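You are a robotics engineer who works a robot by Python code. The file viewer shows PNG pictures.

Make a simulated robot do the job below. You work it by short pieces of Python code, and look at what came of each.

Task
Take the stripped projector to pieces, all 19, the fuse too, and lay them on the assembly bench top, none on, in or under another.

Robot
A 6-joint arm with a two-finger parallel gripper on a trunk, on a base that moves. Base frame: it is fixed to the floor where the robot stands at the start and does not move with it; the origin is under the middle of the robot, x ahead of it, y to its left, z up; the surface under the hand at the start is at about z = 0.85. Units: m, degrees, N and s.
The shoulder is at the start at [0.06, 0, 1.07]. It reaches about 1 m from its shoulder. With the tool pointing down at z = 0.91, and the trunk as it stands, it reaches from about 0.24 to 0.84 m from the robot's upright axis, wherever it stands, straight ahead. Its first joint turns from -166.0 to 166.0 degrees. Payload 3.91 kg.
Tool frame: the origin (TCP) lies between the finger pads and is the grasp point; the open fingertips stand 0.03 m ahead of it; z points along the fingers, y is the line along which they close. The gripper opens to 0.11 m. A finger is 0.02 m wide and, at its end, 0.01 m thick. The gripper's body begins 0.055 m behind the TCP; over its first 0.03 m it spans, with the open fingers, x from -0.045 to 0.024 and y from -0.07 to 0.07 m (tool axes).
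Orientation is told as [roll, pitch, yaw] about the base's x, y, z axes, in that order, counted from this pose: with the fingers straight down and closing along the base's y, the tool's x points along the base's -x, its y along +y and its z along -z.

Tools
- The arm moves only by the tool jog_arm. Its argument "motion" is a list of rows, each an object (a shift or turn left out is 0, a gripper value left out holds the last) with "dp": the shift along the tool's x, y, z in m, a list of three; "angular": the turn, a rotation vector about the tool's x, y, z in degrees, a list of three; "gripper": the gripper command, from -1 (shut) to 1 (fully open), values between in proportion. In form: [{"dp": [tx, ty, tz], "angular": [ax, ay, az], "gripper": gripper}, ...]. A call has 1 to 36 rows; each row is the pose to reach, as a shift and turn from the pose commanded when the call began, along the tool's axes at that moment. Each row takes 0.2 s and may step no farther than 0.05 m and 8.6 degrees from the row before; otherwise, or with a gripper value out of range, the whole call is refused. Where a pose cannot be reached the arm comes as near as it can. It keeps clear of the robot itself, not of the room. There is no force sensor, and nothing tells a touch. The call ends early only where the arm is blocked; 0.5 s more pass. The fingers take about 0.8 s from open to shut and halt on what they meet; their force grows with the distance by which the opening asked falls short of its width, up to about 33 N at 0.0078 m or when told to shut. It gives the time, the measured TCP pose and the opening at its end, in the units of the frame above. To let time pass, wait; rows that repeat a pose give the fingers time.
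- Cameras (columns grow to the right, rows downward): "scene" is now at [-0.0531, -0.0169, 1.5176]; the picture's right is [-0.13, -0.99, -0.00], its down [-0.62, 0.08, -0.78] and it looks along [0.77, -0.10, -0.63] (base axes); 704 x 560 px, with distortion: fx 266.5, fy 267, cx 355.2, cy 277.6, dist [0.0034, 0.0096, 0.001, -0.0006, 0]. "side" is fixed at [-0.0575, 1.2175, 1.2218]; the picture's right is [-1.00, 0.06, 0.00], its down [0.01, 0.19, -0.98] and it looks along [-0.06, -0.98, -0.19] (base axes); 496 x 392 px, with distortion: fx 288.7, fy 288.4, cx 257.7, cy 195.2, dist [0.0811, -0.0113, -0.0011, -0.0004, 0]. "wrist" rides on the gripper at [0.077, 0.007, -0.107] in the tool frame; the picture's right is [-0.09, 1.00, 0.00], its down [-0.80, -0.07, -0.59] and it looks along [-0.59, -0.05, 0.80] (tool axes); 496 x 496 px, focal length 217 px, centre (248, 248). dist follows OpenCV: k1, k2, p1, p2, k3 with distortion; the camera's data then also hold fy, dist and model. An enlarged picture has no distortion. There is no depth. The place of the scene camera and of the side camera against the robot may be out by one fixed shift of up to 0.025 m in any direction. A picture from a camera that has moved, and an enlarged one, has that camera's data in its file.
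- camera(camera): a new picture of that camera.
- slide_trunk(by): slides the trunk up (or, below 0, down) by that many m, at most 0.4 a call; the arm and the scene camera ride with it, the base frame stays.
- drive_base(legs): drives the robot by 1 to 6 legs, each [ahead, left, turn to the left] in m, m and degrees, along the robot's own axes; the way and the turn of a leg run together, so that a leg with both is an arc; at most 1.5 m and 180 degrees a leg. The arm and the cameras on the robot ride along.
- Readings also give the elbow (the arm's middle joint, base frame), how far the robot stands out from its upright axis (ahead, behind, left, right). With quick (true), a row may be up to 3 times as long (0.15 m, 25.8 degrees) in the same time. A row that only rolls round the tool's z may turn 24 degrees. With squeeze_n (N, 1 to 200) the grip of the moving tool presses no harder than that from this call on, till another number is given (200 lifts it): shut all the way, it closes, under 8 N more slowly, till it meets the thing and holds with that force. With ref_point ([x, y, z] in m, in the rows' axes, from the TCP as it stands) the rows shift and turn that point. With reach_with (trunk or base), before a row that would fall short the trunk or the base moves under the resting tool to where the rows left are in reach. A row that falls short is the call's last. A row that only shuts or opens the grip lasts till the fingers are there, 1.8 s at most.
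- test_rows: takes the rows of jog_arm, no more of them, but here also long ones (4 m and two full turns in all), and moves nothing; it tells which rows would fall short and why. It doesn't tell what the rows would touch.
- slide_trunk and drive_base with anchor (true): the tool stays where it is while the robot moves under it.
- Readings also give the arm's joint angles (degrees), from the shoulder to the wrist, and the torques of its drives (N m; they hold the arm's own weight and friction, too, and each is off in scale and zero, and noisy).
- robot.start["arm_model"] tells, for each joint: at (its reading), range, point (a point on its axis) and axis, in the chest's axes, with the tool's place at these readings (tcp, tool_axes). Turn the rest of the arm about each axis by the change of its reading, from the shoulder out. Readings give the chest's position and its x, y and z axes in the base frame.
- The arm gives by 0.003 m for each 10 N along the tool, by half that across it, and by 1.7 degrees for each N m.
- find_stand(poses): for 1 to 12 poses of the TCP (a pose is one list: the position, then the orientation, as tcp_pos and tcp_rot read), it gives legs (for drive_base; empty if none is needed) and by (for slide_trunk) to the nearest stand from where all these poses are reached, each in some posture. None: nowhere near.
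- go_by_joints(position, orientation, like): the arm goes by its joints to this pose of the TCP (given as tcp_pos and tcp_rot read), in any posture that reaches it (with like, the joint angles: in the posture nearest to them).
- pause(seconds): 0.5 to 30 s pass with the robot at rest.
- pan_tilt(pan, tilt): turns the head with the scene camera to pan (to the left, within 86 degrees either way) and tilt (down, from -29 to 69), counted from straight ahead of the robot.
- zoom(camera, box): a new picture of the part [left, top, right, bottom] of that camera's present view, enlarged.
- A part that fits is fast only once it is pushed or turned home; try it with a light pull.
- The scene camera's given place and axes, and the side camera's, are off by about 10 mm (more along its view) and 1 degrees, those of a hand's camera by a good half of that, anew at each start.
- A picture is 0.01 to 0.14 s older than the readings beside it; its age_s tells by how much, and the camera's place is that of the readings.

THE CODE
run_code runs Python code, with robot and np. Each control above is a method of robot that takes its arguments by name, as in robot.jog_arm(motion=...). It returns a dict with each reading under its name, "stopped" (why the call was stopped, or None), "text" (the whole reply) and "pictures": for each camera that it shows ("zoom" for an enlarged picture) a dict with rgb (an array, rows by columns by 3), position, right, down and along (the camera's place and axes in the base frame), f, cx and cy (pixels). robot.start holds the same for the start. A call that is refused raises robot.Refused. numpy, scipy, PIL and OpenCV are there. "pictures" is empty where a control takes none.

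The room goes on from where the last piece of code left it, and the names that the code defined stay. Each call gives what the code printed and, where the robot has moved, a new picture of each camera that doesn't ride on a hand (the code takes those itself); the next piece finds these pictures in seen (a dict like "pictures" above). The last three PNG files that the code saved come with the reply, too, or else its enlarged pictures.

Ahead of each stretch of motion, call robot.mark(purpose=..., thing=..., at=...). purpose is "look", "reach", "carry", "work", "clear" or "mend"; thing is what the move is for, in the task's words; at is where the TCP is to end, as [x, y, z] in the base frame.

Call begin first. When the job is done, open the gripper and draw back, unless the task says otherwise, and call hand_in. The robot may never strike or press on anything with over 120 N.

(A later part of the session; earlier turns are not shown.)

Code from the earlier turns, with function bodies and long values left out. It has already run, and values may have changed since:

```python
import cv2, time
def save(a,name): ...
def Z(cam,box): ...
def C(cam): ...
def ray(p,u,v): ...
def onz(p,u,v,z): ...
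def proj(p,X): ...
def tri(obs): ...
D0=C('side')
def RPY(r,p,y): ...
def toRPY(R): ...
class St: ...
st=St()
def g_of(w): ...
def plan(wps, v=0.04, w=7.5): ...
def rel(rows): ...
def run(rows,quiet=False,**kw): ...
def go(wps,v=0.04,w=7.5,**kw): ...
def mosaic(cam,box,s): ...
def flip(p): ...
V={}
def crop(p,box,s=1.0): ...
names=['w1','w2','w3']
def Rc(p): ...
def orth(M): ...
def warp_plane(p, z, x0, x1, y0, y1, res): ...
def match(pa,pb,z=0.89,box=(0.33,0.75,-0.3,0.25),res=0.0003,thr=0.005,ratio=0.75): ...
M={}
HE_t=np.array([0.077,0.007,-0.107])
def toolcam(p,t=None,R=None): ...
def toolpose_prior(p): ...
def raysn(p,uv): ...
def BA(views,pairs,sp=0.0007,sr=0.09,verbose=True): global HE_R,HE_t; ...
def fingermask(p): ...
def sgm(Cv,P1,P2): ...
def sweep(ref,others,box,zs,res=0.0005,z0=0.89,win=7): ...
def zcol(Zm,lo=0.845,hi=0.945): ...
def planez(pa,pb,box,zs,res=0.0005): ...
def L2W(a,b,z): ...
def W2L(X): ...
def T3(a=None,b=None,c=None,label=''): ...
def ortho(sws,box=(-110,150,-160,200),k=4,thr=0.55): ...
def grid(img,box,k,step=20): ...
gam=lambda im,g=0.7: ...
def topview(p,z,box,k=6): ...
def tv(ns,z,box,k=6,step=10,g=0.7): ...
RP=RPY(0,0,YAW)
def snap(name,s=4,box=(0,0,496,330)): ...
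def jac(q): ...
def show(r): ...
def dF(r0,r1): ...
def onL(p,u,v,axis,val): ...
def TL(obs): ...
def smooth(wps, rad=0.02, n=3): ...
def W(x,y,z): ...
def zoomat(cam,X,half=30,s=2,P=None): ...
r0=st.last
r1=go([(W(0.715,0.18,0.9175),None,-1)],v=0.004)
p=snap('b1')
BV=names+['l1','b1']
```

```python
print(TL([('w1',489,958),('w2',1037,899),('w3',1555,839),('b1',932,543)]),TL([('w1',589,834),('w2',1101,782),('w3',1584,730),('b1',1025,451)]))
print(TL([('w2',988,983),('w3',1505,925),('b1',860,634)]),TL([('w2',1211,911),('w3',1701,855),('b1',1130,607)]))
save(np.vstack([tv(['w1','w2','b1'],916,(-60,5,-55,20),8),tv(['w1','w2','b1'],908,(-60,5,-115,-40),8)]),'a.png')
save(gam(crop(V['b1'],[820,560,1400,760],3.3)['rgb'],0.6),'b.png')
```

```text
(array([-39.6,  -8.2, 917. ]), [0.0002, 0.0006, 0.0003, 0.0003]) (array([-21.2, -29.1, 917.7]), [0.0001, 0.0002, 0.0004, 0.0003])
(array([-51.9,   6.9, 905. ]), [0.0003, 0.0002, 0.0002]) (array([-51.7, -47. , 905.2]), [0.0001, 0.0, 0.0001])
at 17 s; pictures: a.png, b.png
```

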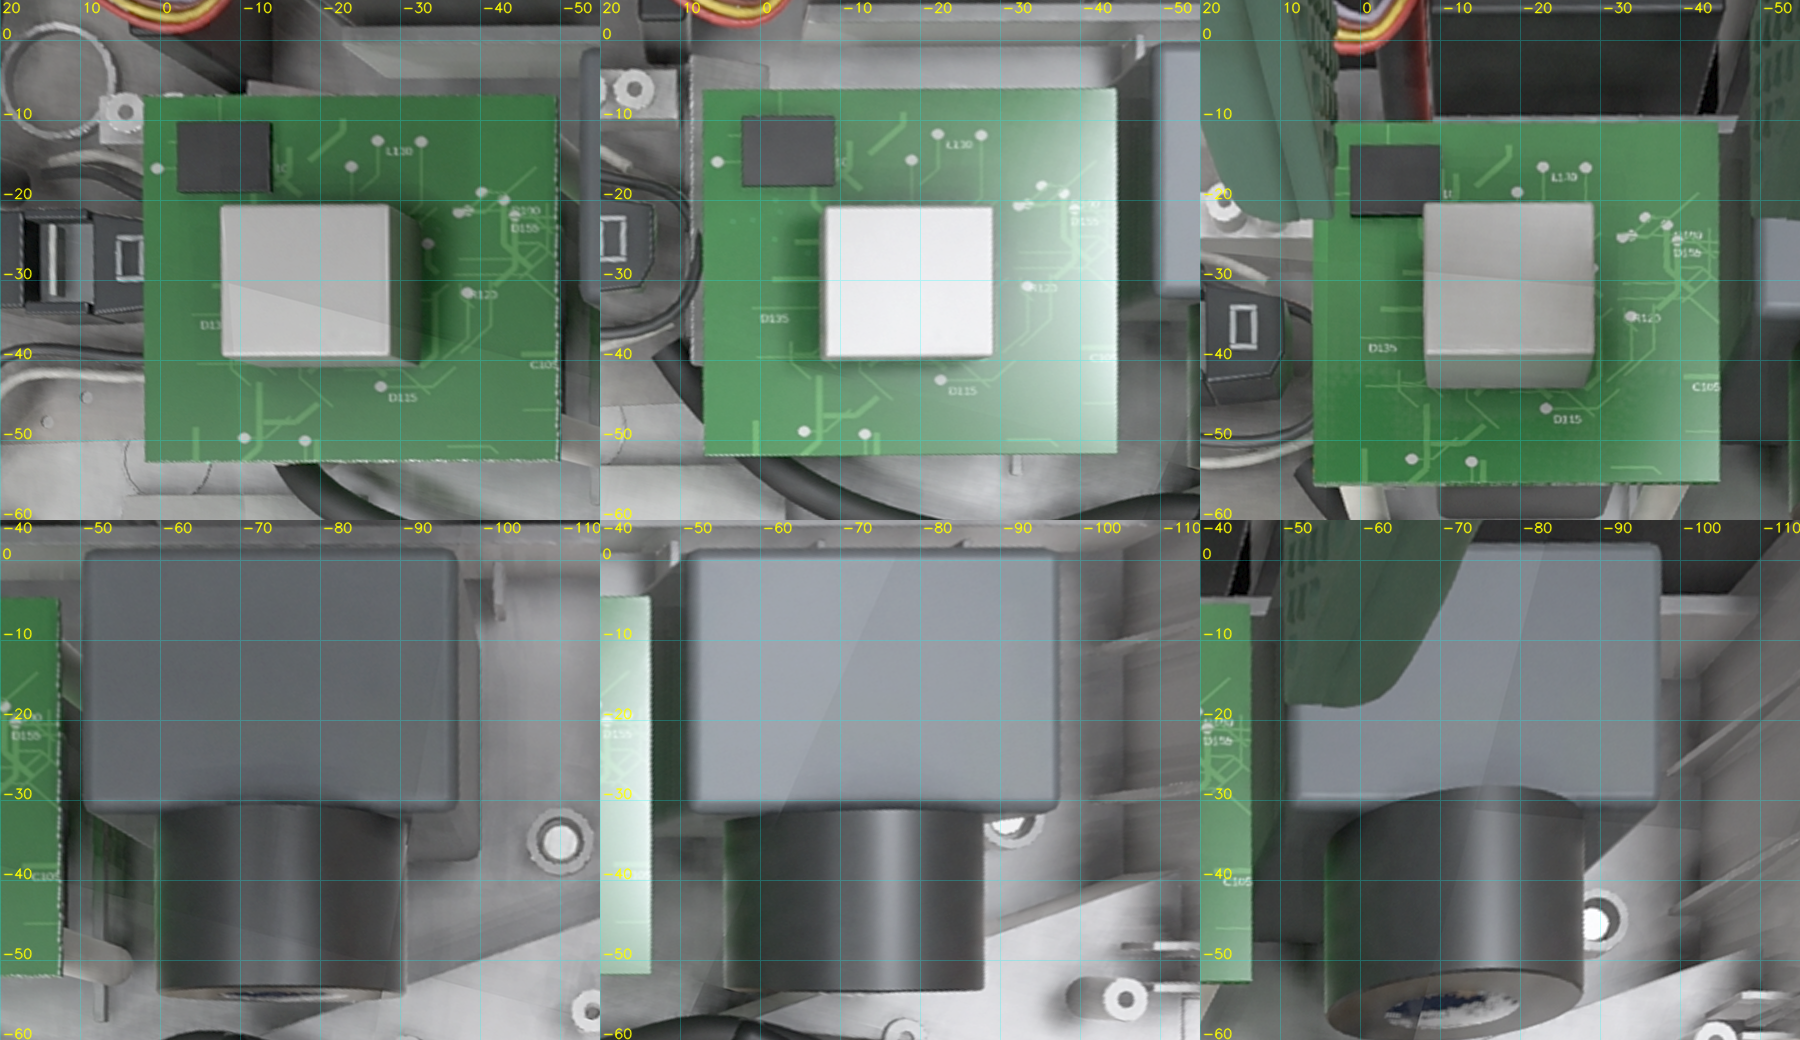

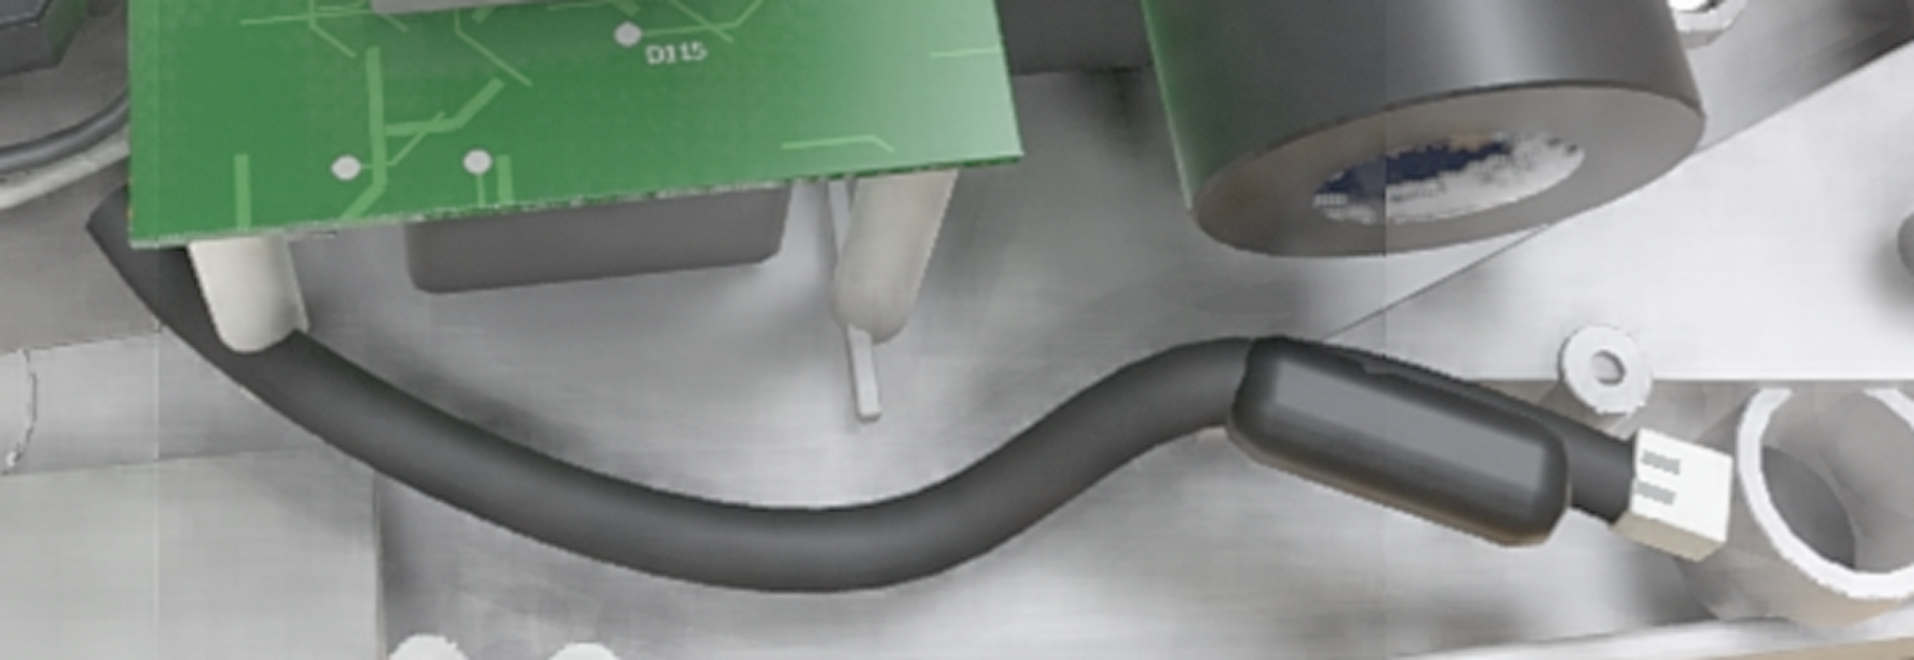

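```python
st.p=V['b1']['tool'][0].copy()
def wz(box=(140,100,360,320)): return flip(Z('wrist',list(box)))
r=go([(L2W(-30.2,-18.5,938),RP,g_of(0.034))],v=0.02)
r0=go([(None,None,-1)],squeeze_n=30)
pz=wz()
robot.mark(purpose='work',thing='main board',at=list(L2W(-30.2,-18.5,946)))
r1=go([(L2W(-30.2,-18.5,946),RP,-1)],v=0.004)
print(dF(r0,r1))
save(gam(np.hstack([pz['rgb'],wz()['rgb']])),'a.png')
save(gam(zoomat('side',L2W(-30,-18,890),30)['rgb']),'b.png')
```

```text
t 18.0 L [-30.9 -16.  939.7] pos [0.4721, -0.0207, 0.9397] rot [-0.2, 0.1, 9.4] w 0.0339 stop None 
  err mm [-1.   2.4  1.7] J [-6.1, 35.4, 0.0, 103.5, -0.3, 41.3, -3.1] T [0.84, -17.34, -0.06, -4.79, -0.73, 0.02, 0.02]
t 18.8 L [-30.1 -18.1 938.9] pos [0.4732, -0.0227, 0.9389] rot [-0.2, 0.4, 9.5] w 0.02 stop None 
  err mm [0.1 0.4 0.9] J [-6.1, 35.5, 0.0, 103.5, -0.4, 41.2, -3.0] T [-0.31, -17.04, 0.6, -4.69, -0.35, -0.03, 0.09]
t 20.1 L [-30.9 -16.9 947. ] pos [0.4722, -0.0216, 0.947] rot [-0.1, 0.4, 9.5] w 0.02 stop None 
  err mm [-0.9  1.5  1. ] J [-6.0, 34.6, 0.0, 103.2, -0.2, 42.5, -3.2] T [0.77, -16.84, 0.61, -4.81, -0.76, 0.06, 0.12]
[ 0.1 -2.9  0.2]
at 20 s; pictures: scene, side, a.png, b.png
```

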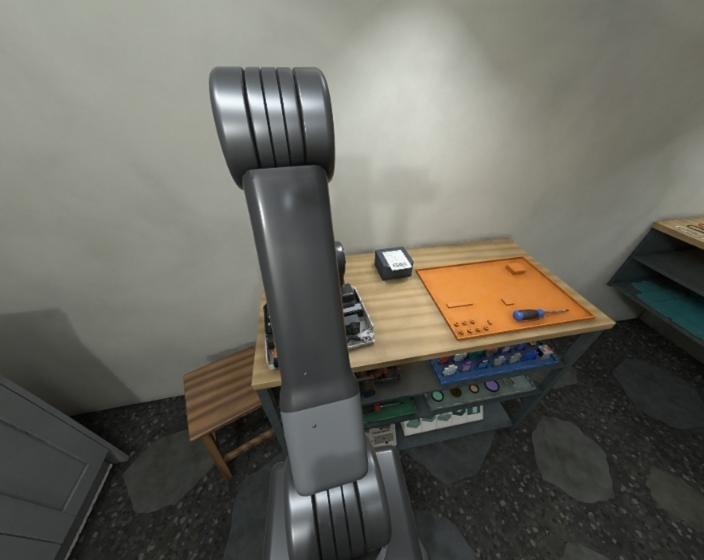

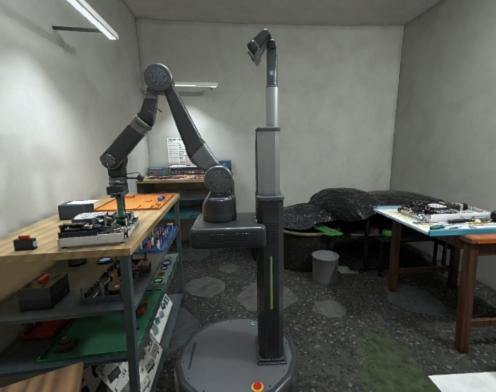

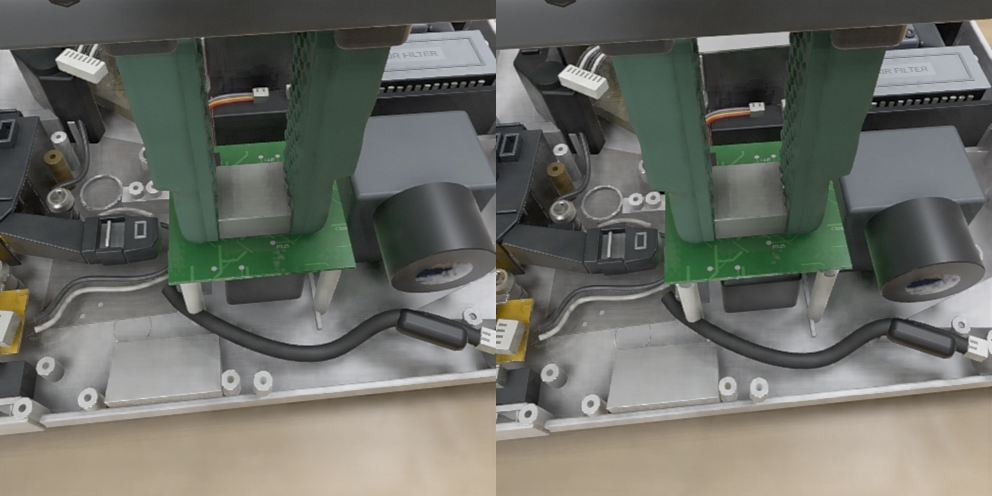

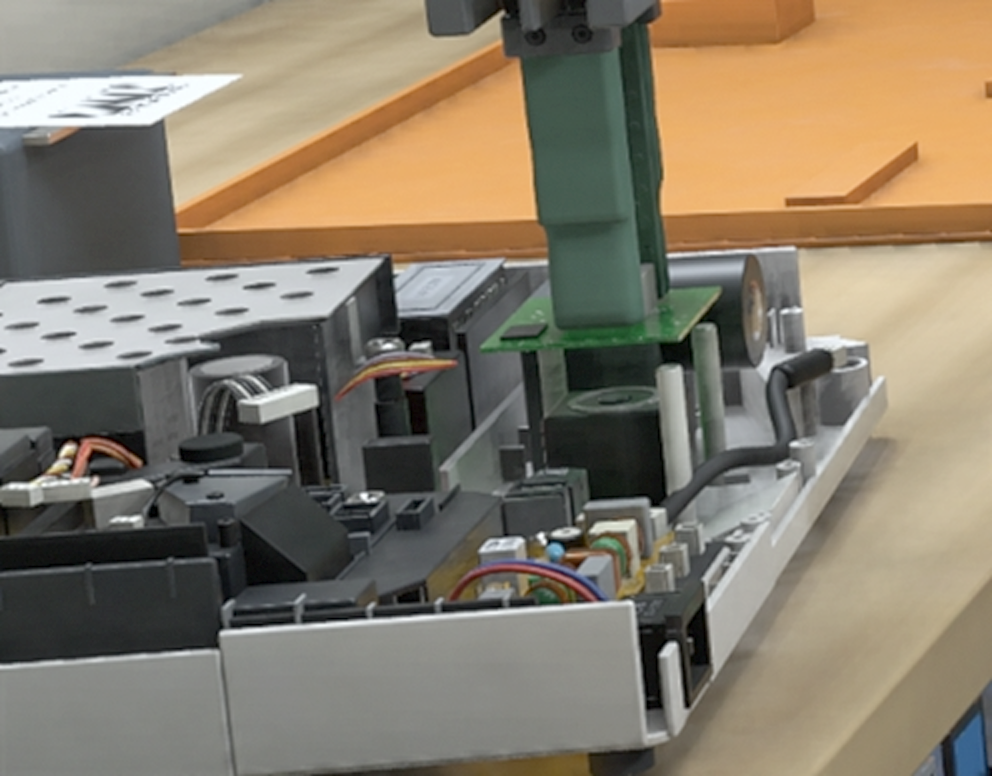

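```python
robot.mark(purpose='carry',thing='main board',at=[0.66,-0.255,0.883])
r=go(smooth([(L2W(-30.2,-18.5,1000),RP,-1,0.025),(W(0.56,-0.17,1.0),RPY(0,0,5),-1,0.04)],0.015))
save(gam(zoomat('side',st.p-[0,0,0.04],25)['rgb']),'b.png')
p=snap('b2'); save(p['rgb'],'a.png')
```

```text
t 22.6 L [  34.6 -176.9 1000.2] pos [0.5624, -0.1691, 1.0002] rot [0.0, 0.2, 5.3] w 0.02 stop None 
  err mm [2.4 0.9 0.2] J [11.6, 40.0, 0.0, 80.1, -0.1, 60.0, -16.8] T [-0.15, -21.6, 0.67, -6.67, -0.89, -0.09, 0.1]
at 23 s; pictures: scene, side, b.png, a.png
```

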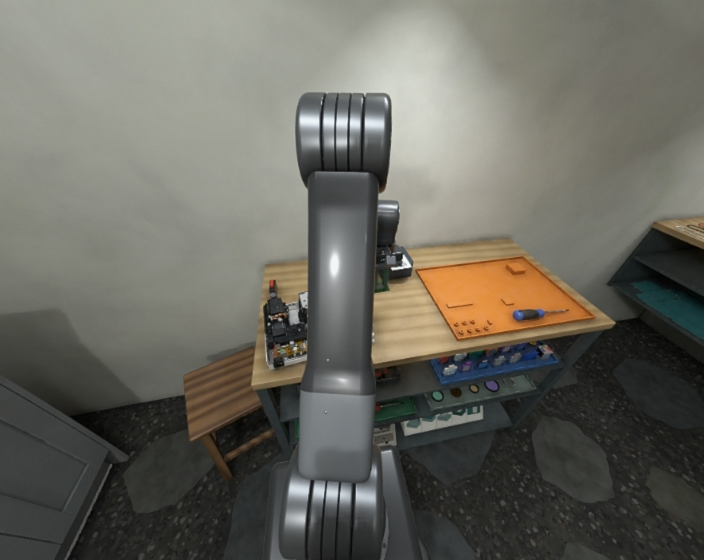

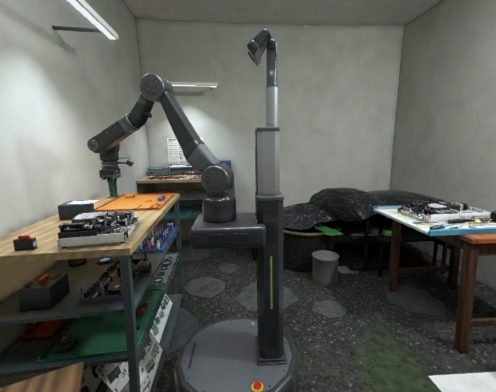

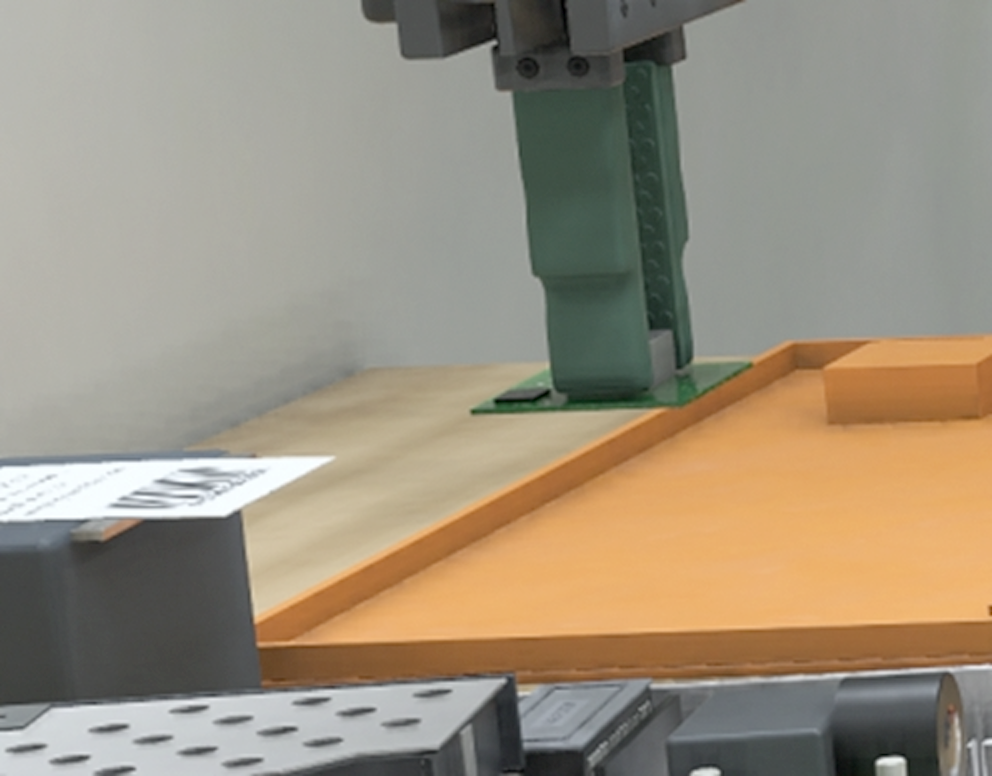

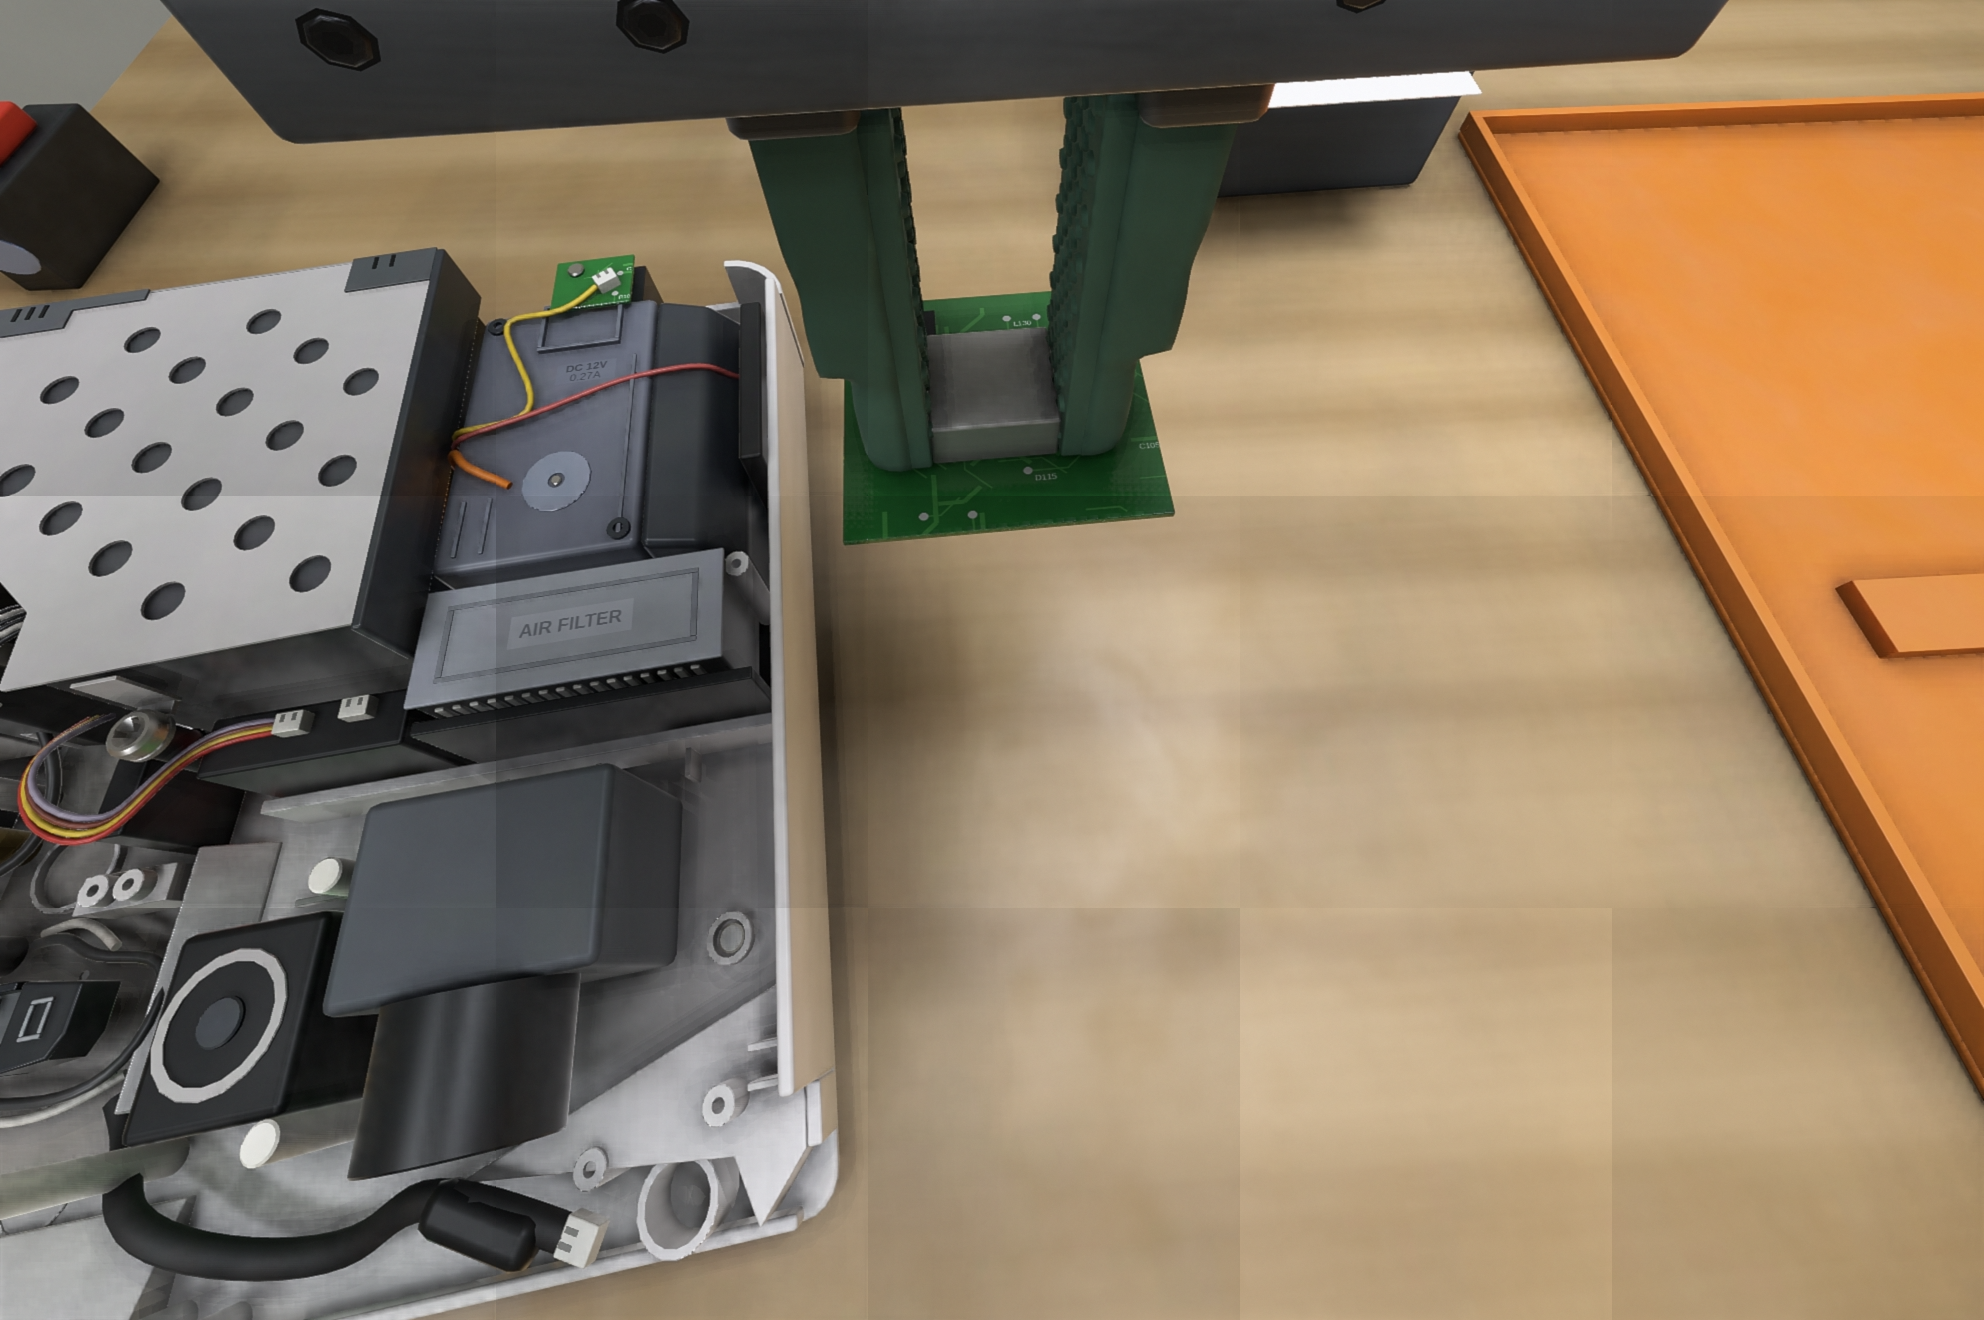

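```python
def setdown(ztrue,step=0.002,maxn=3,thr=-2.0):
    # from a hover a few mm up: down to the expected height, on in small steps till the torques tell a touch
    r0=st.last; off=r0['tcp_pos'][2]-st.p[2]; z=ztrue-0.001-np.clip(off,-0.002,0.003)
    for i in range(maxn+1):
        r=go([(W(st.p[0],st.p[1],z),None,None)],v=0.004,quiet=True); F=dF(r0,r); print('  z cmd %.4f read %.4f F'%(z,r['tcp_pos'][2]),F,r['tcp_rot'],r['grip_width'])
        if F[2]<thr: return True
        z-=step
    return False
R3=RPY(0,0,3)
r=go([(W(0.66,-0.255,0.93),R3,-1,0.035),(W(0.66,-0.255,0.888),R3,-1,0.015)])
ok=setdown(0.883); print(ok)
save(gam(wz()['rgb']),'a.png')
save(gam(zoomat('scene',st.p-[0,0,0.03],30)['rgb']),'b.png')
```

```text
t 24.6 L [ 117.8 -274.6  887.3] pos [0.6602, -0.2522, 0.8873] rot [-0.2, 0.0, 3.1] w 0.02 stop None 
  err mm [ 0.2  2.8 -0.7] J [17.0, 62.0, 0.0, 57.5, -0.2, 60.3, -20.0] T [0.51, -28.24, 0.5, -6.42, -1.01, -0.15, 0.04]
  z cmd 0.8827 read 0.8827 F [-0.3  0.1  0.8] [-0.2, 0.0, 3.1] 0.02
  z cmd 0.8807 read 0.8823 F [ 0.1  0.4 -3.8] [-0.2, 0.0, 3.1] 0.02
True
at 26 s; pictures: scene, side, a.png, b.png
```

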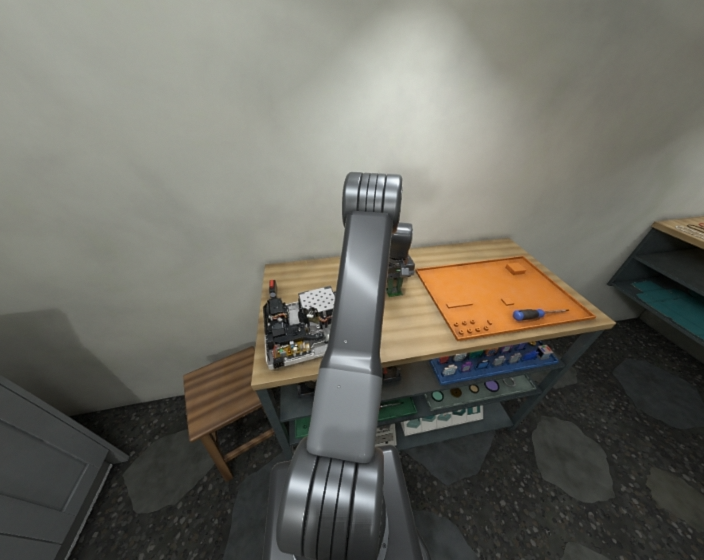

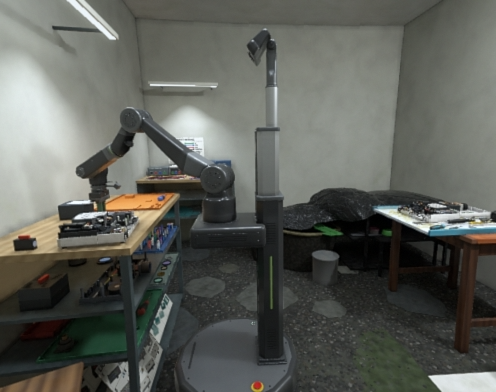

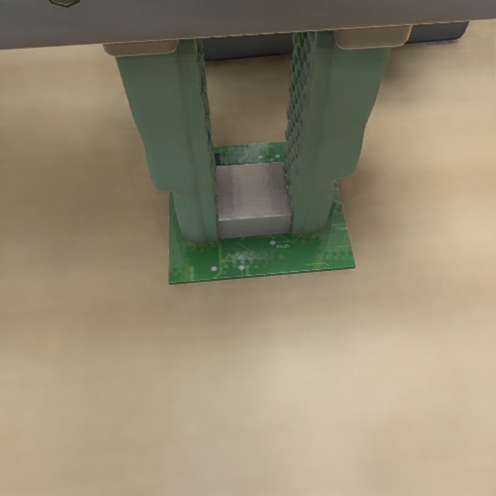

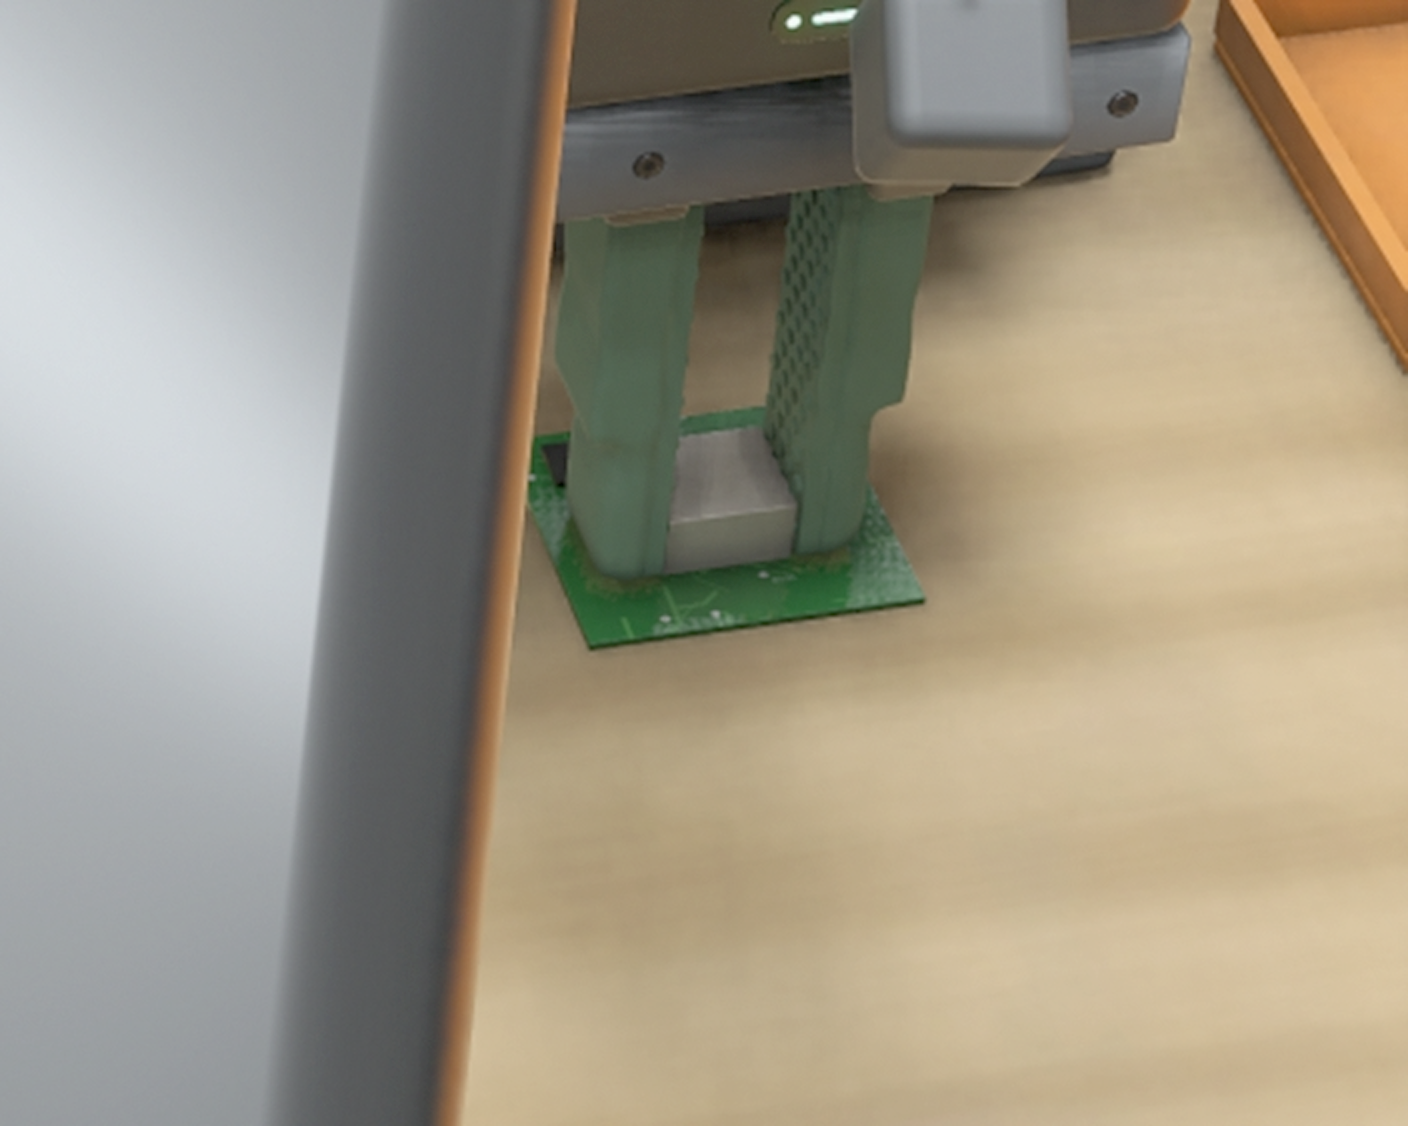

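```python
robot.mark(purpose='clear',thing='main board',at=[0.66,-0.255,0.96])
r=go([(st.p+[0,0,0.001],None,g_of(0.034))],quiet=True)
robot.mark(purpose='reach',thing='lens unit',at=list(L2W(-24,-74,918)))
r=go(smooth([(W(0.66,-0.255,0.975),None,g_of(0.04),0.03),(L2W(-24,-74,975),RP,g_of(0.058),0.04)],0.03))
p=snap('c1'); save(p['rgb'],'a.png')
def addview(n,others,box=(0.40,0.68,-0.16,0.2)):
    for o in others:
        M[o,n]=match(V[o],V[n],box=box); print(o,len(M[o,n]),end='; ')
    print(); BV.append(n); BA(BV,list(M),verbose=False); print('HE',HE_t,'tool',V[n]['tool'][0],toRPY(V[n]['tool'][1]).round(2),'cmd',st.p)
addview('b2',['w1','w2','b1']); addview('c1',['w1','w2','b1','b2'])
```

```text
t 29.4 L [-24.3 -73.6 975.3] pos [0.4878, -0.0765, 0.9753] rot [-0.2, 0.1, 8.9] w 0.058 stop None 
  err mm [-0.3  0.4  0.3] J [1.3, 33.1, 0.0, 98.7, -0.2, 48.2, -10.1] T [1.34, -16.78, 0.71, -6.23, -0.71, 0.14, 0.03]
w1 150; w2 119; b1 26; 
HE [ 0.0772  0.0065 -0.0992] tool [ 0.5612 -0.1705  1.0007] [-0.02  0.13  5.28] cmd [ 0.4881 -0.0769  0.975 ]
w1 201; w2 99; b1 273; b2 66; 
HE [ 0.0771  0.0066 -0.0993] tool [ 0.4875 -0.0762  0.9743] [-0.17 -0.06  8.95] cmd [ 0.4881 -0.0769  0.975 ]
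at 29 s; pictures: scene, side, a.png
```

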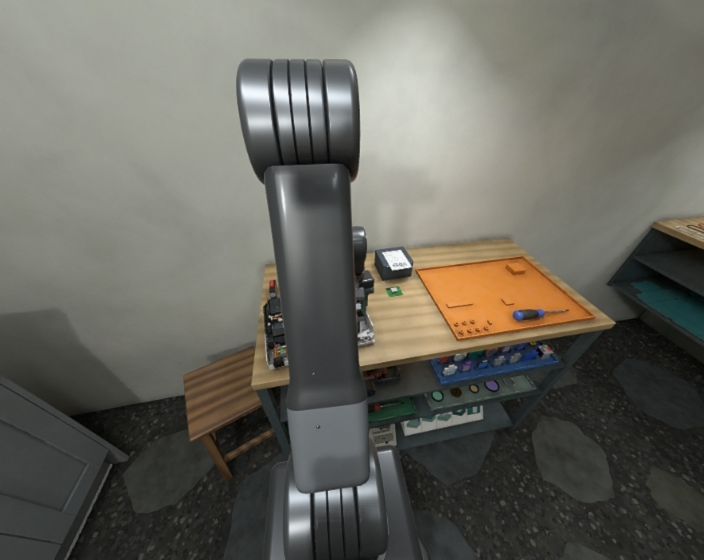

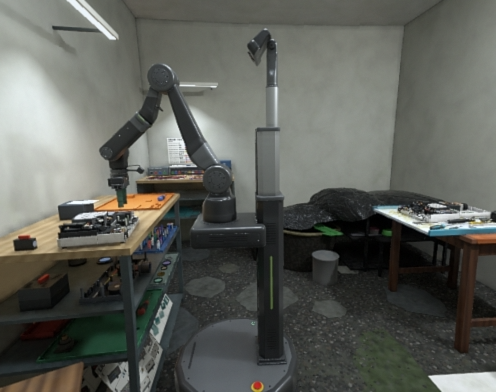

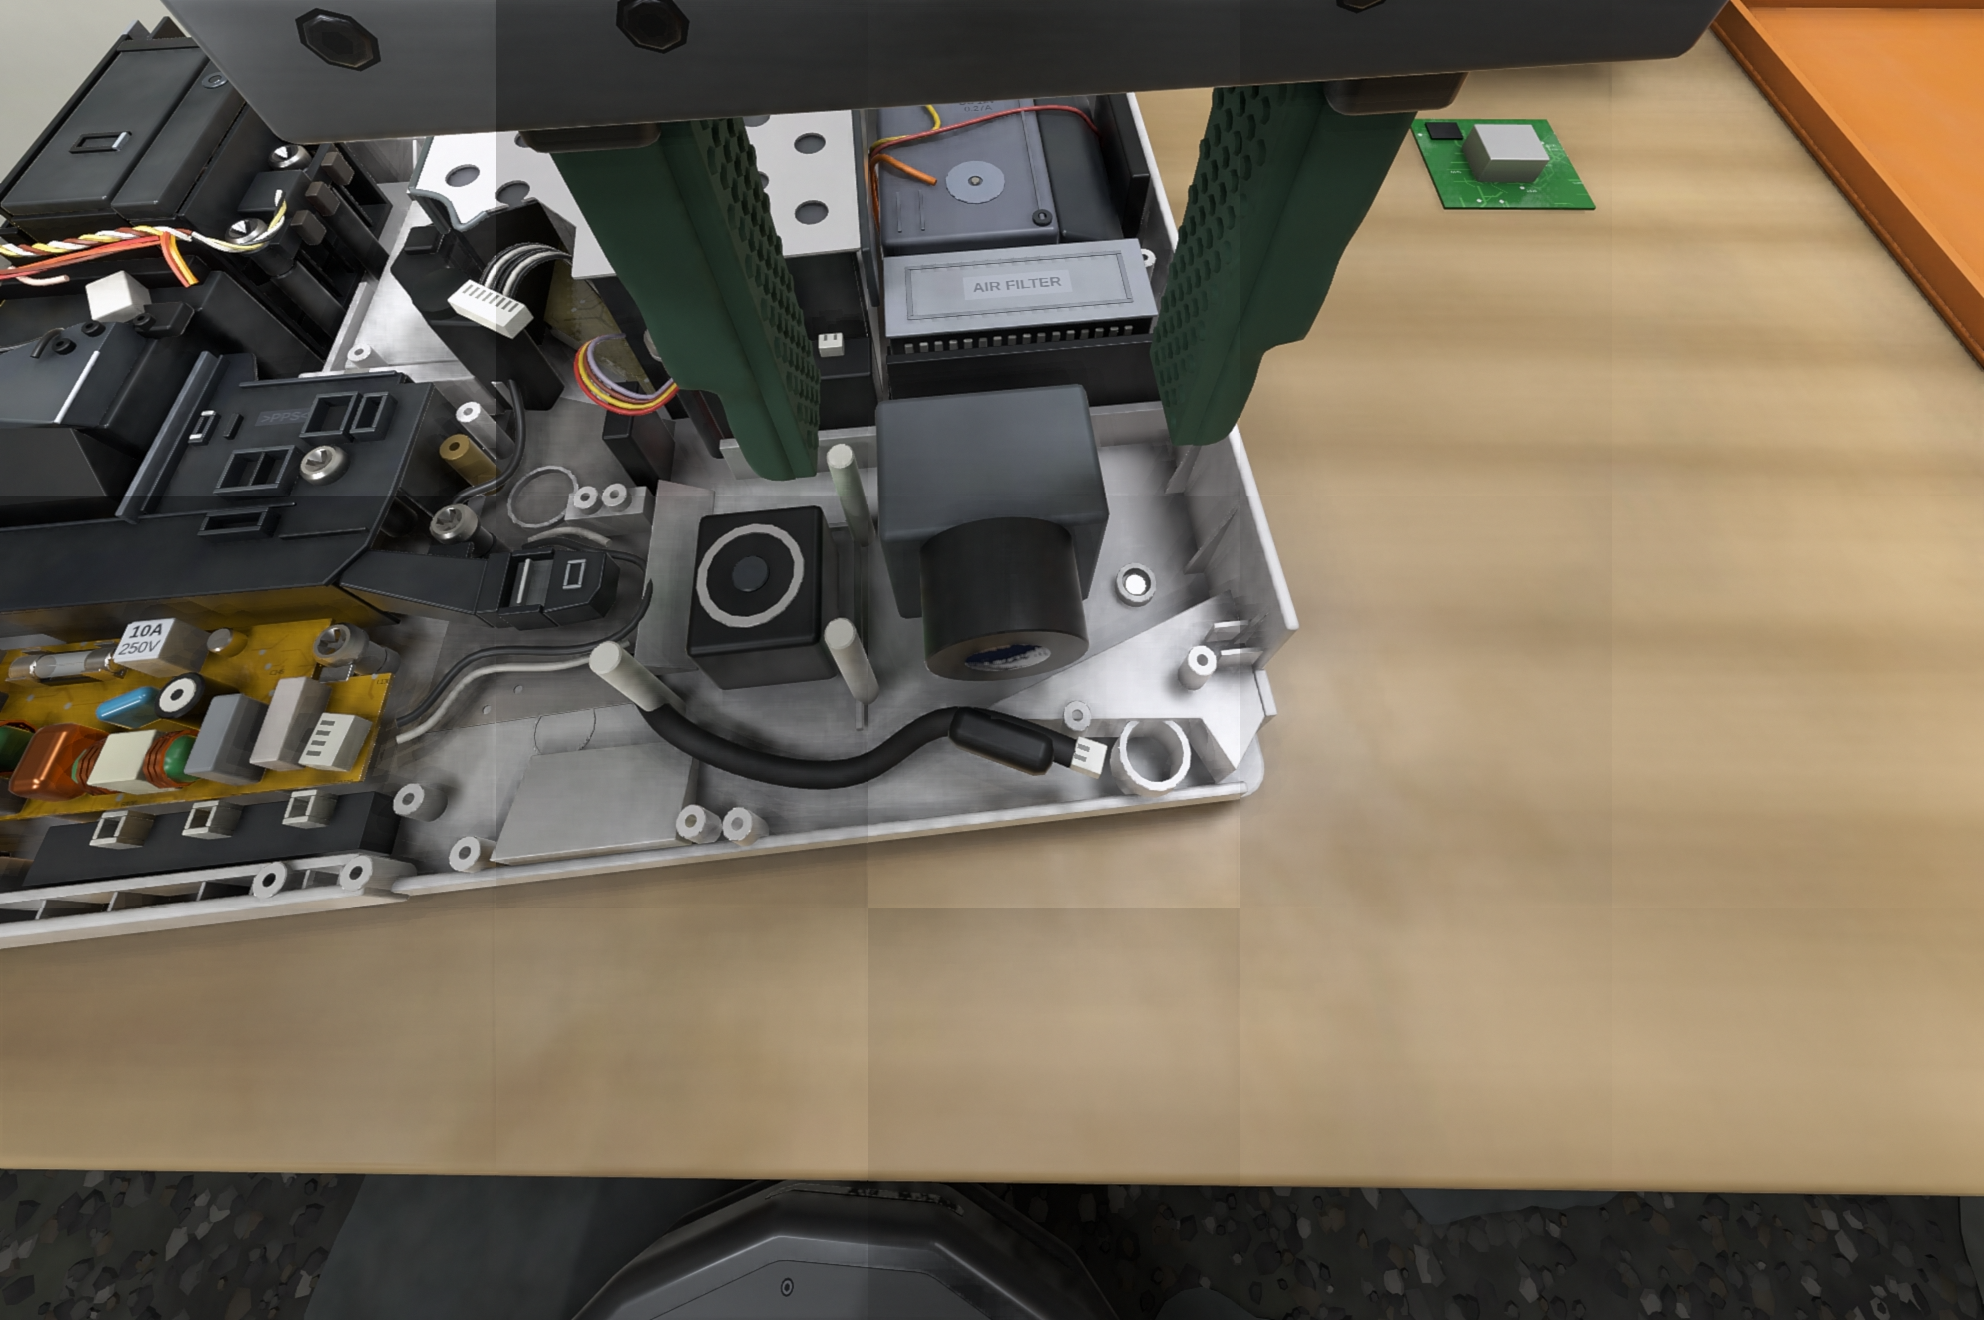

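```python
print('posts',TL([('b2',325,876),('c1',840,458)]),TL([('b2',260,1143),('c1',839,633)]),onL(V['c1'],605,659,'z',903.5))
print('speaker top centre',TL([('b2',219,1022),('c1',750,573)]))
print('lens bottom',onL(V['b2'],676,962,'b',-97.5),onL(V['b2'],682,799,'b',-97.5),onL(V['c1'],901,615,'a',-31))
print('speaker bottom',onL(V['c1'],725,688,'a',-44))
save(np.vstack([tv(['b2','c1','w1'],892,(-60,5,-60,15),8),tv(['b2','c1','w1'],908,(-60,5,-110,-35),8)]),'a.png')
```

```text
posts (array([ -8.9, -41.5, 904. ]), [0.0001, 0.0001]) (array([-47. , -41.6, 904. ]), [0.0001, 0.0001]) [-47.3   2.7 903.5]
speaker top centre (array([-28.2, -20.6, 891.6]), [0.0, 0.0])
lens bottom [-31.3 -97.5 865.5] [  0.5 -97.5 866.3] [-31.  -50.7 863.6]
speaker bottom [-44.   -9.9 864.1]
at 29 s; pictures: a.png
```

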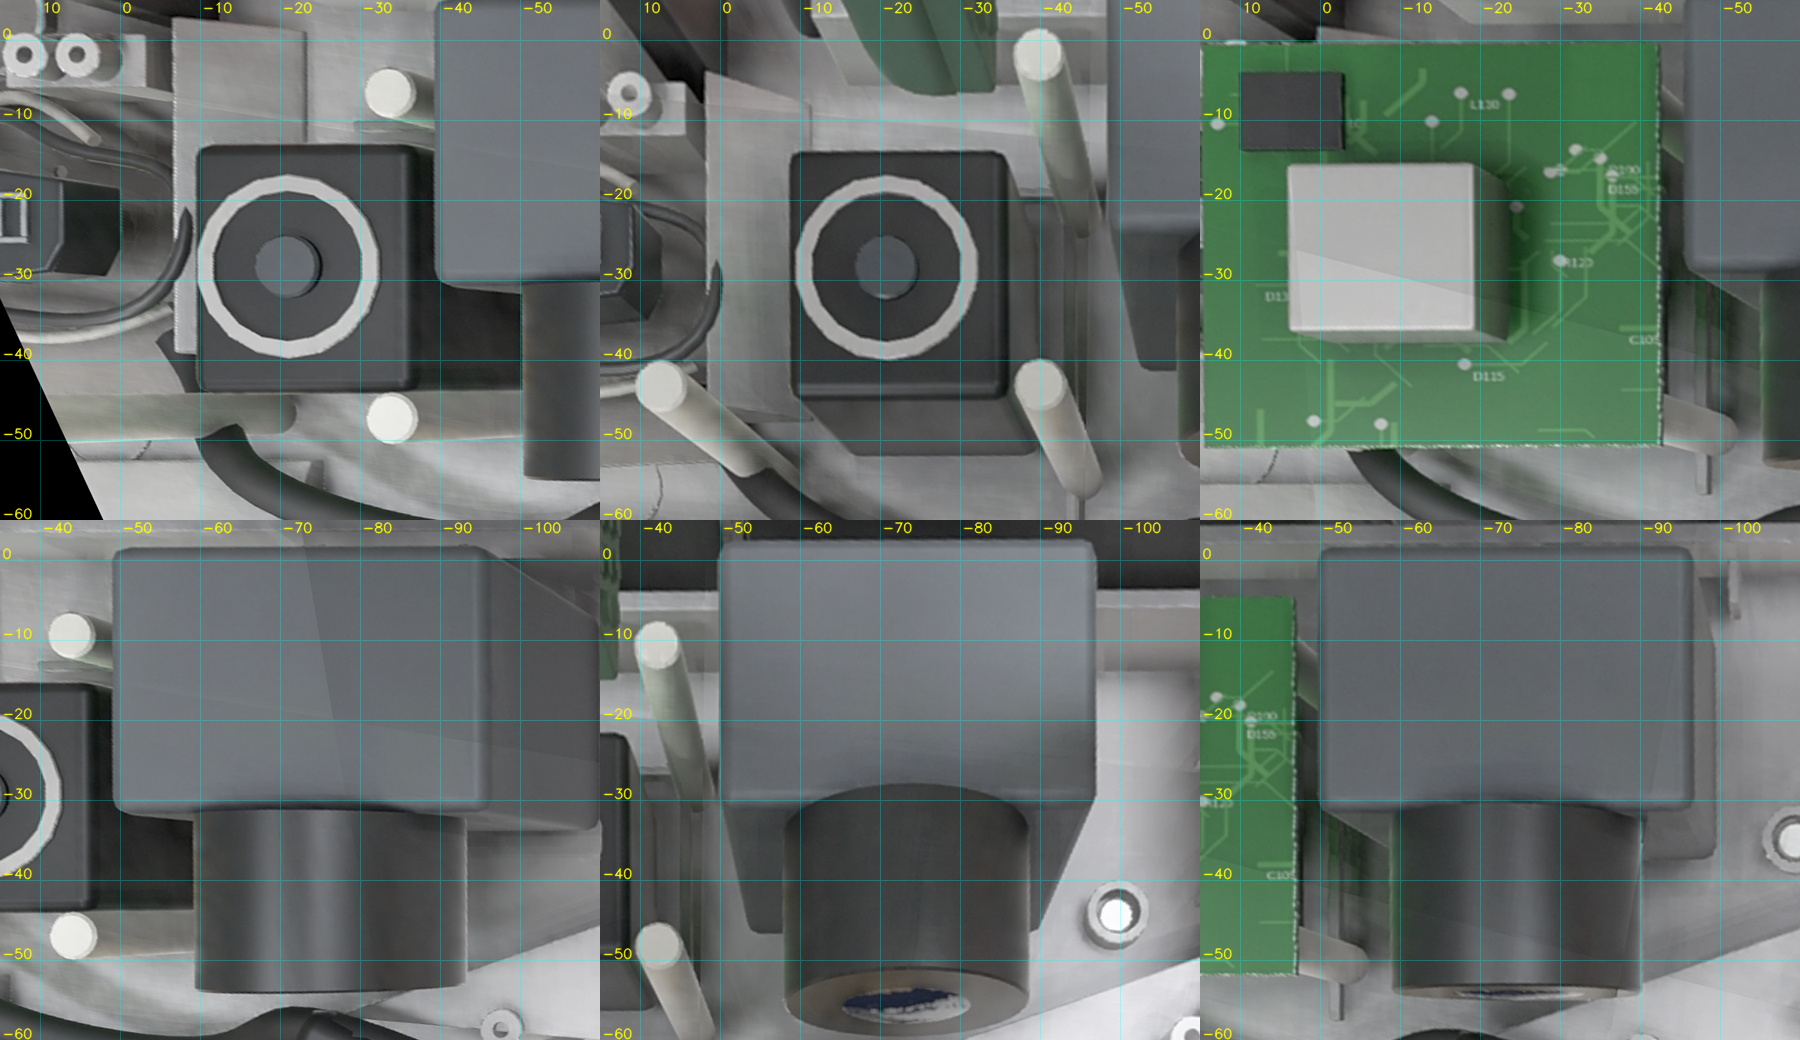

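```python
st.p=V['c1']['tool'][0].copy()
def pulltest(thing,dz=0.008,box=(110,80,390,360)):
    r0=st.last; pz=wz(box); dst=st.p+[0,0,dz]
    robot.mark(purpose='work',thing=thing,at=[float(x) for x in dst])
    r1=go([(dst,None,None)],v=0.004); F=dF(r0,r1); print('pull F',F)
    im=gam(np.hstack([pz['rgb'],wz(box)['rgb']])); save(cv2.resize(im,None,fx=1.5,fy=1.5,interpolation=cv2.INTER_CUBIC),'a.png'); return F
r=go([(L2W(-24.5,-73.2,924),RP,g_of(0.058))],v=0.02)
r0=go([(None,None,-1)],squeeze_n=30)
pulltest('lens unit')
```

```text
t 31.0 L [-21.5 -72.1 923.4] pos [0.4903, -0.0746, 0.9234] rot [-0.1, 0.1, 9.4] w 0.058 stop None 
  err mm [ 2.8  1.6 -0.6] J [1.2, 39.1, 0.0, 100.1, -0.2, 40.8, -10.5] T [1.04, -18.23, 0.31, -4.18, -0.67, -0.06, 0.06]
t 32.1 L [-21.6 -72.6 923.8] pos [0.4903, -0.0751, 0.9238] rot [-0.2, 0.2, 9.4] w 0.0463 stop None 
  err mm [ 2.8  1.1 -0.2] J [1.3, 39.0, 0.0, 100.0, -0.3, 41.0, -10.4] T [0.98, -18.72, 0.93, -4.85, -0.72, -0.05, 0.03]
t 32.8 L [-20.6 -71.2 932.5] pos [0.4911, -0.0736, 0.9325] rot [-0.2, 0.3, 9.3] w 0.0463 stop None 
  err mm [3.6 2.6 0.5] J [1.0, 38.2, 0.0, 99.8, -0.3, 42.2, -10.2] T [0.55, -18.4, 0.64, -5.09, -0.71, -0.06, 0.07]
pull F [ 0.2  0.3 -0.2]
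at 33 s; pictures: scene, side, a.png
```

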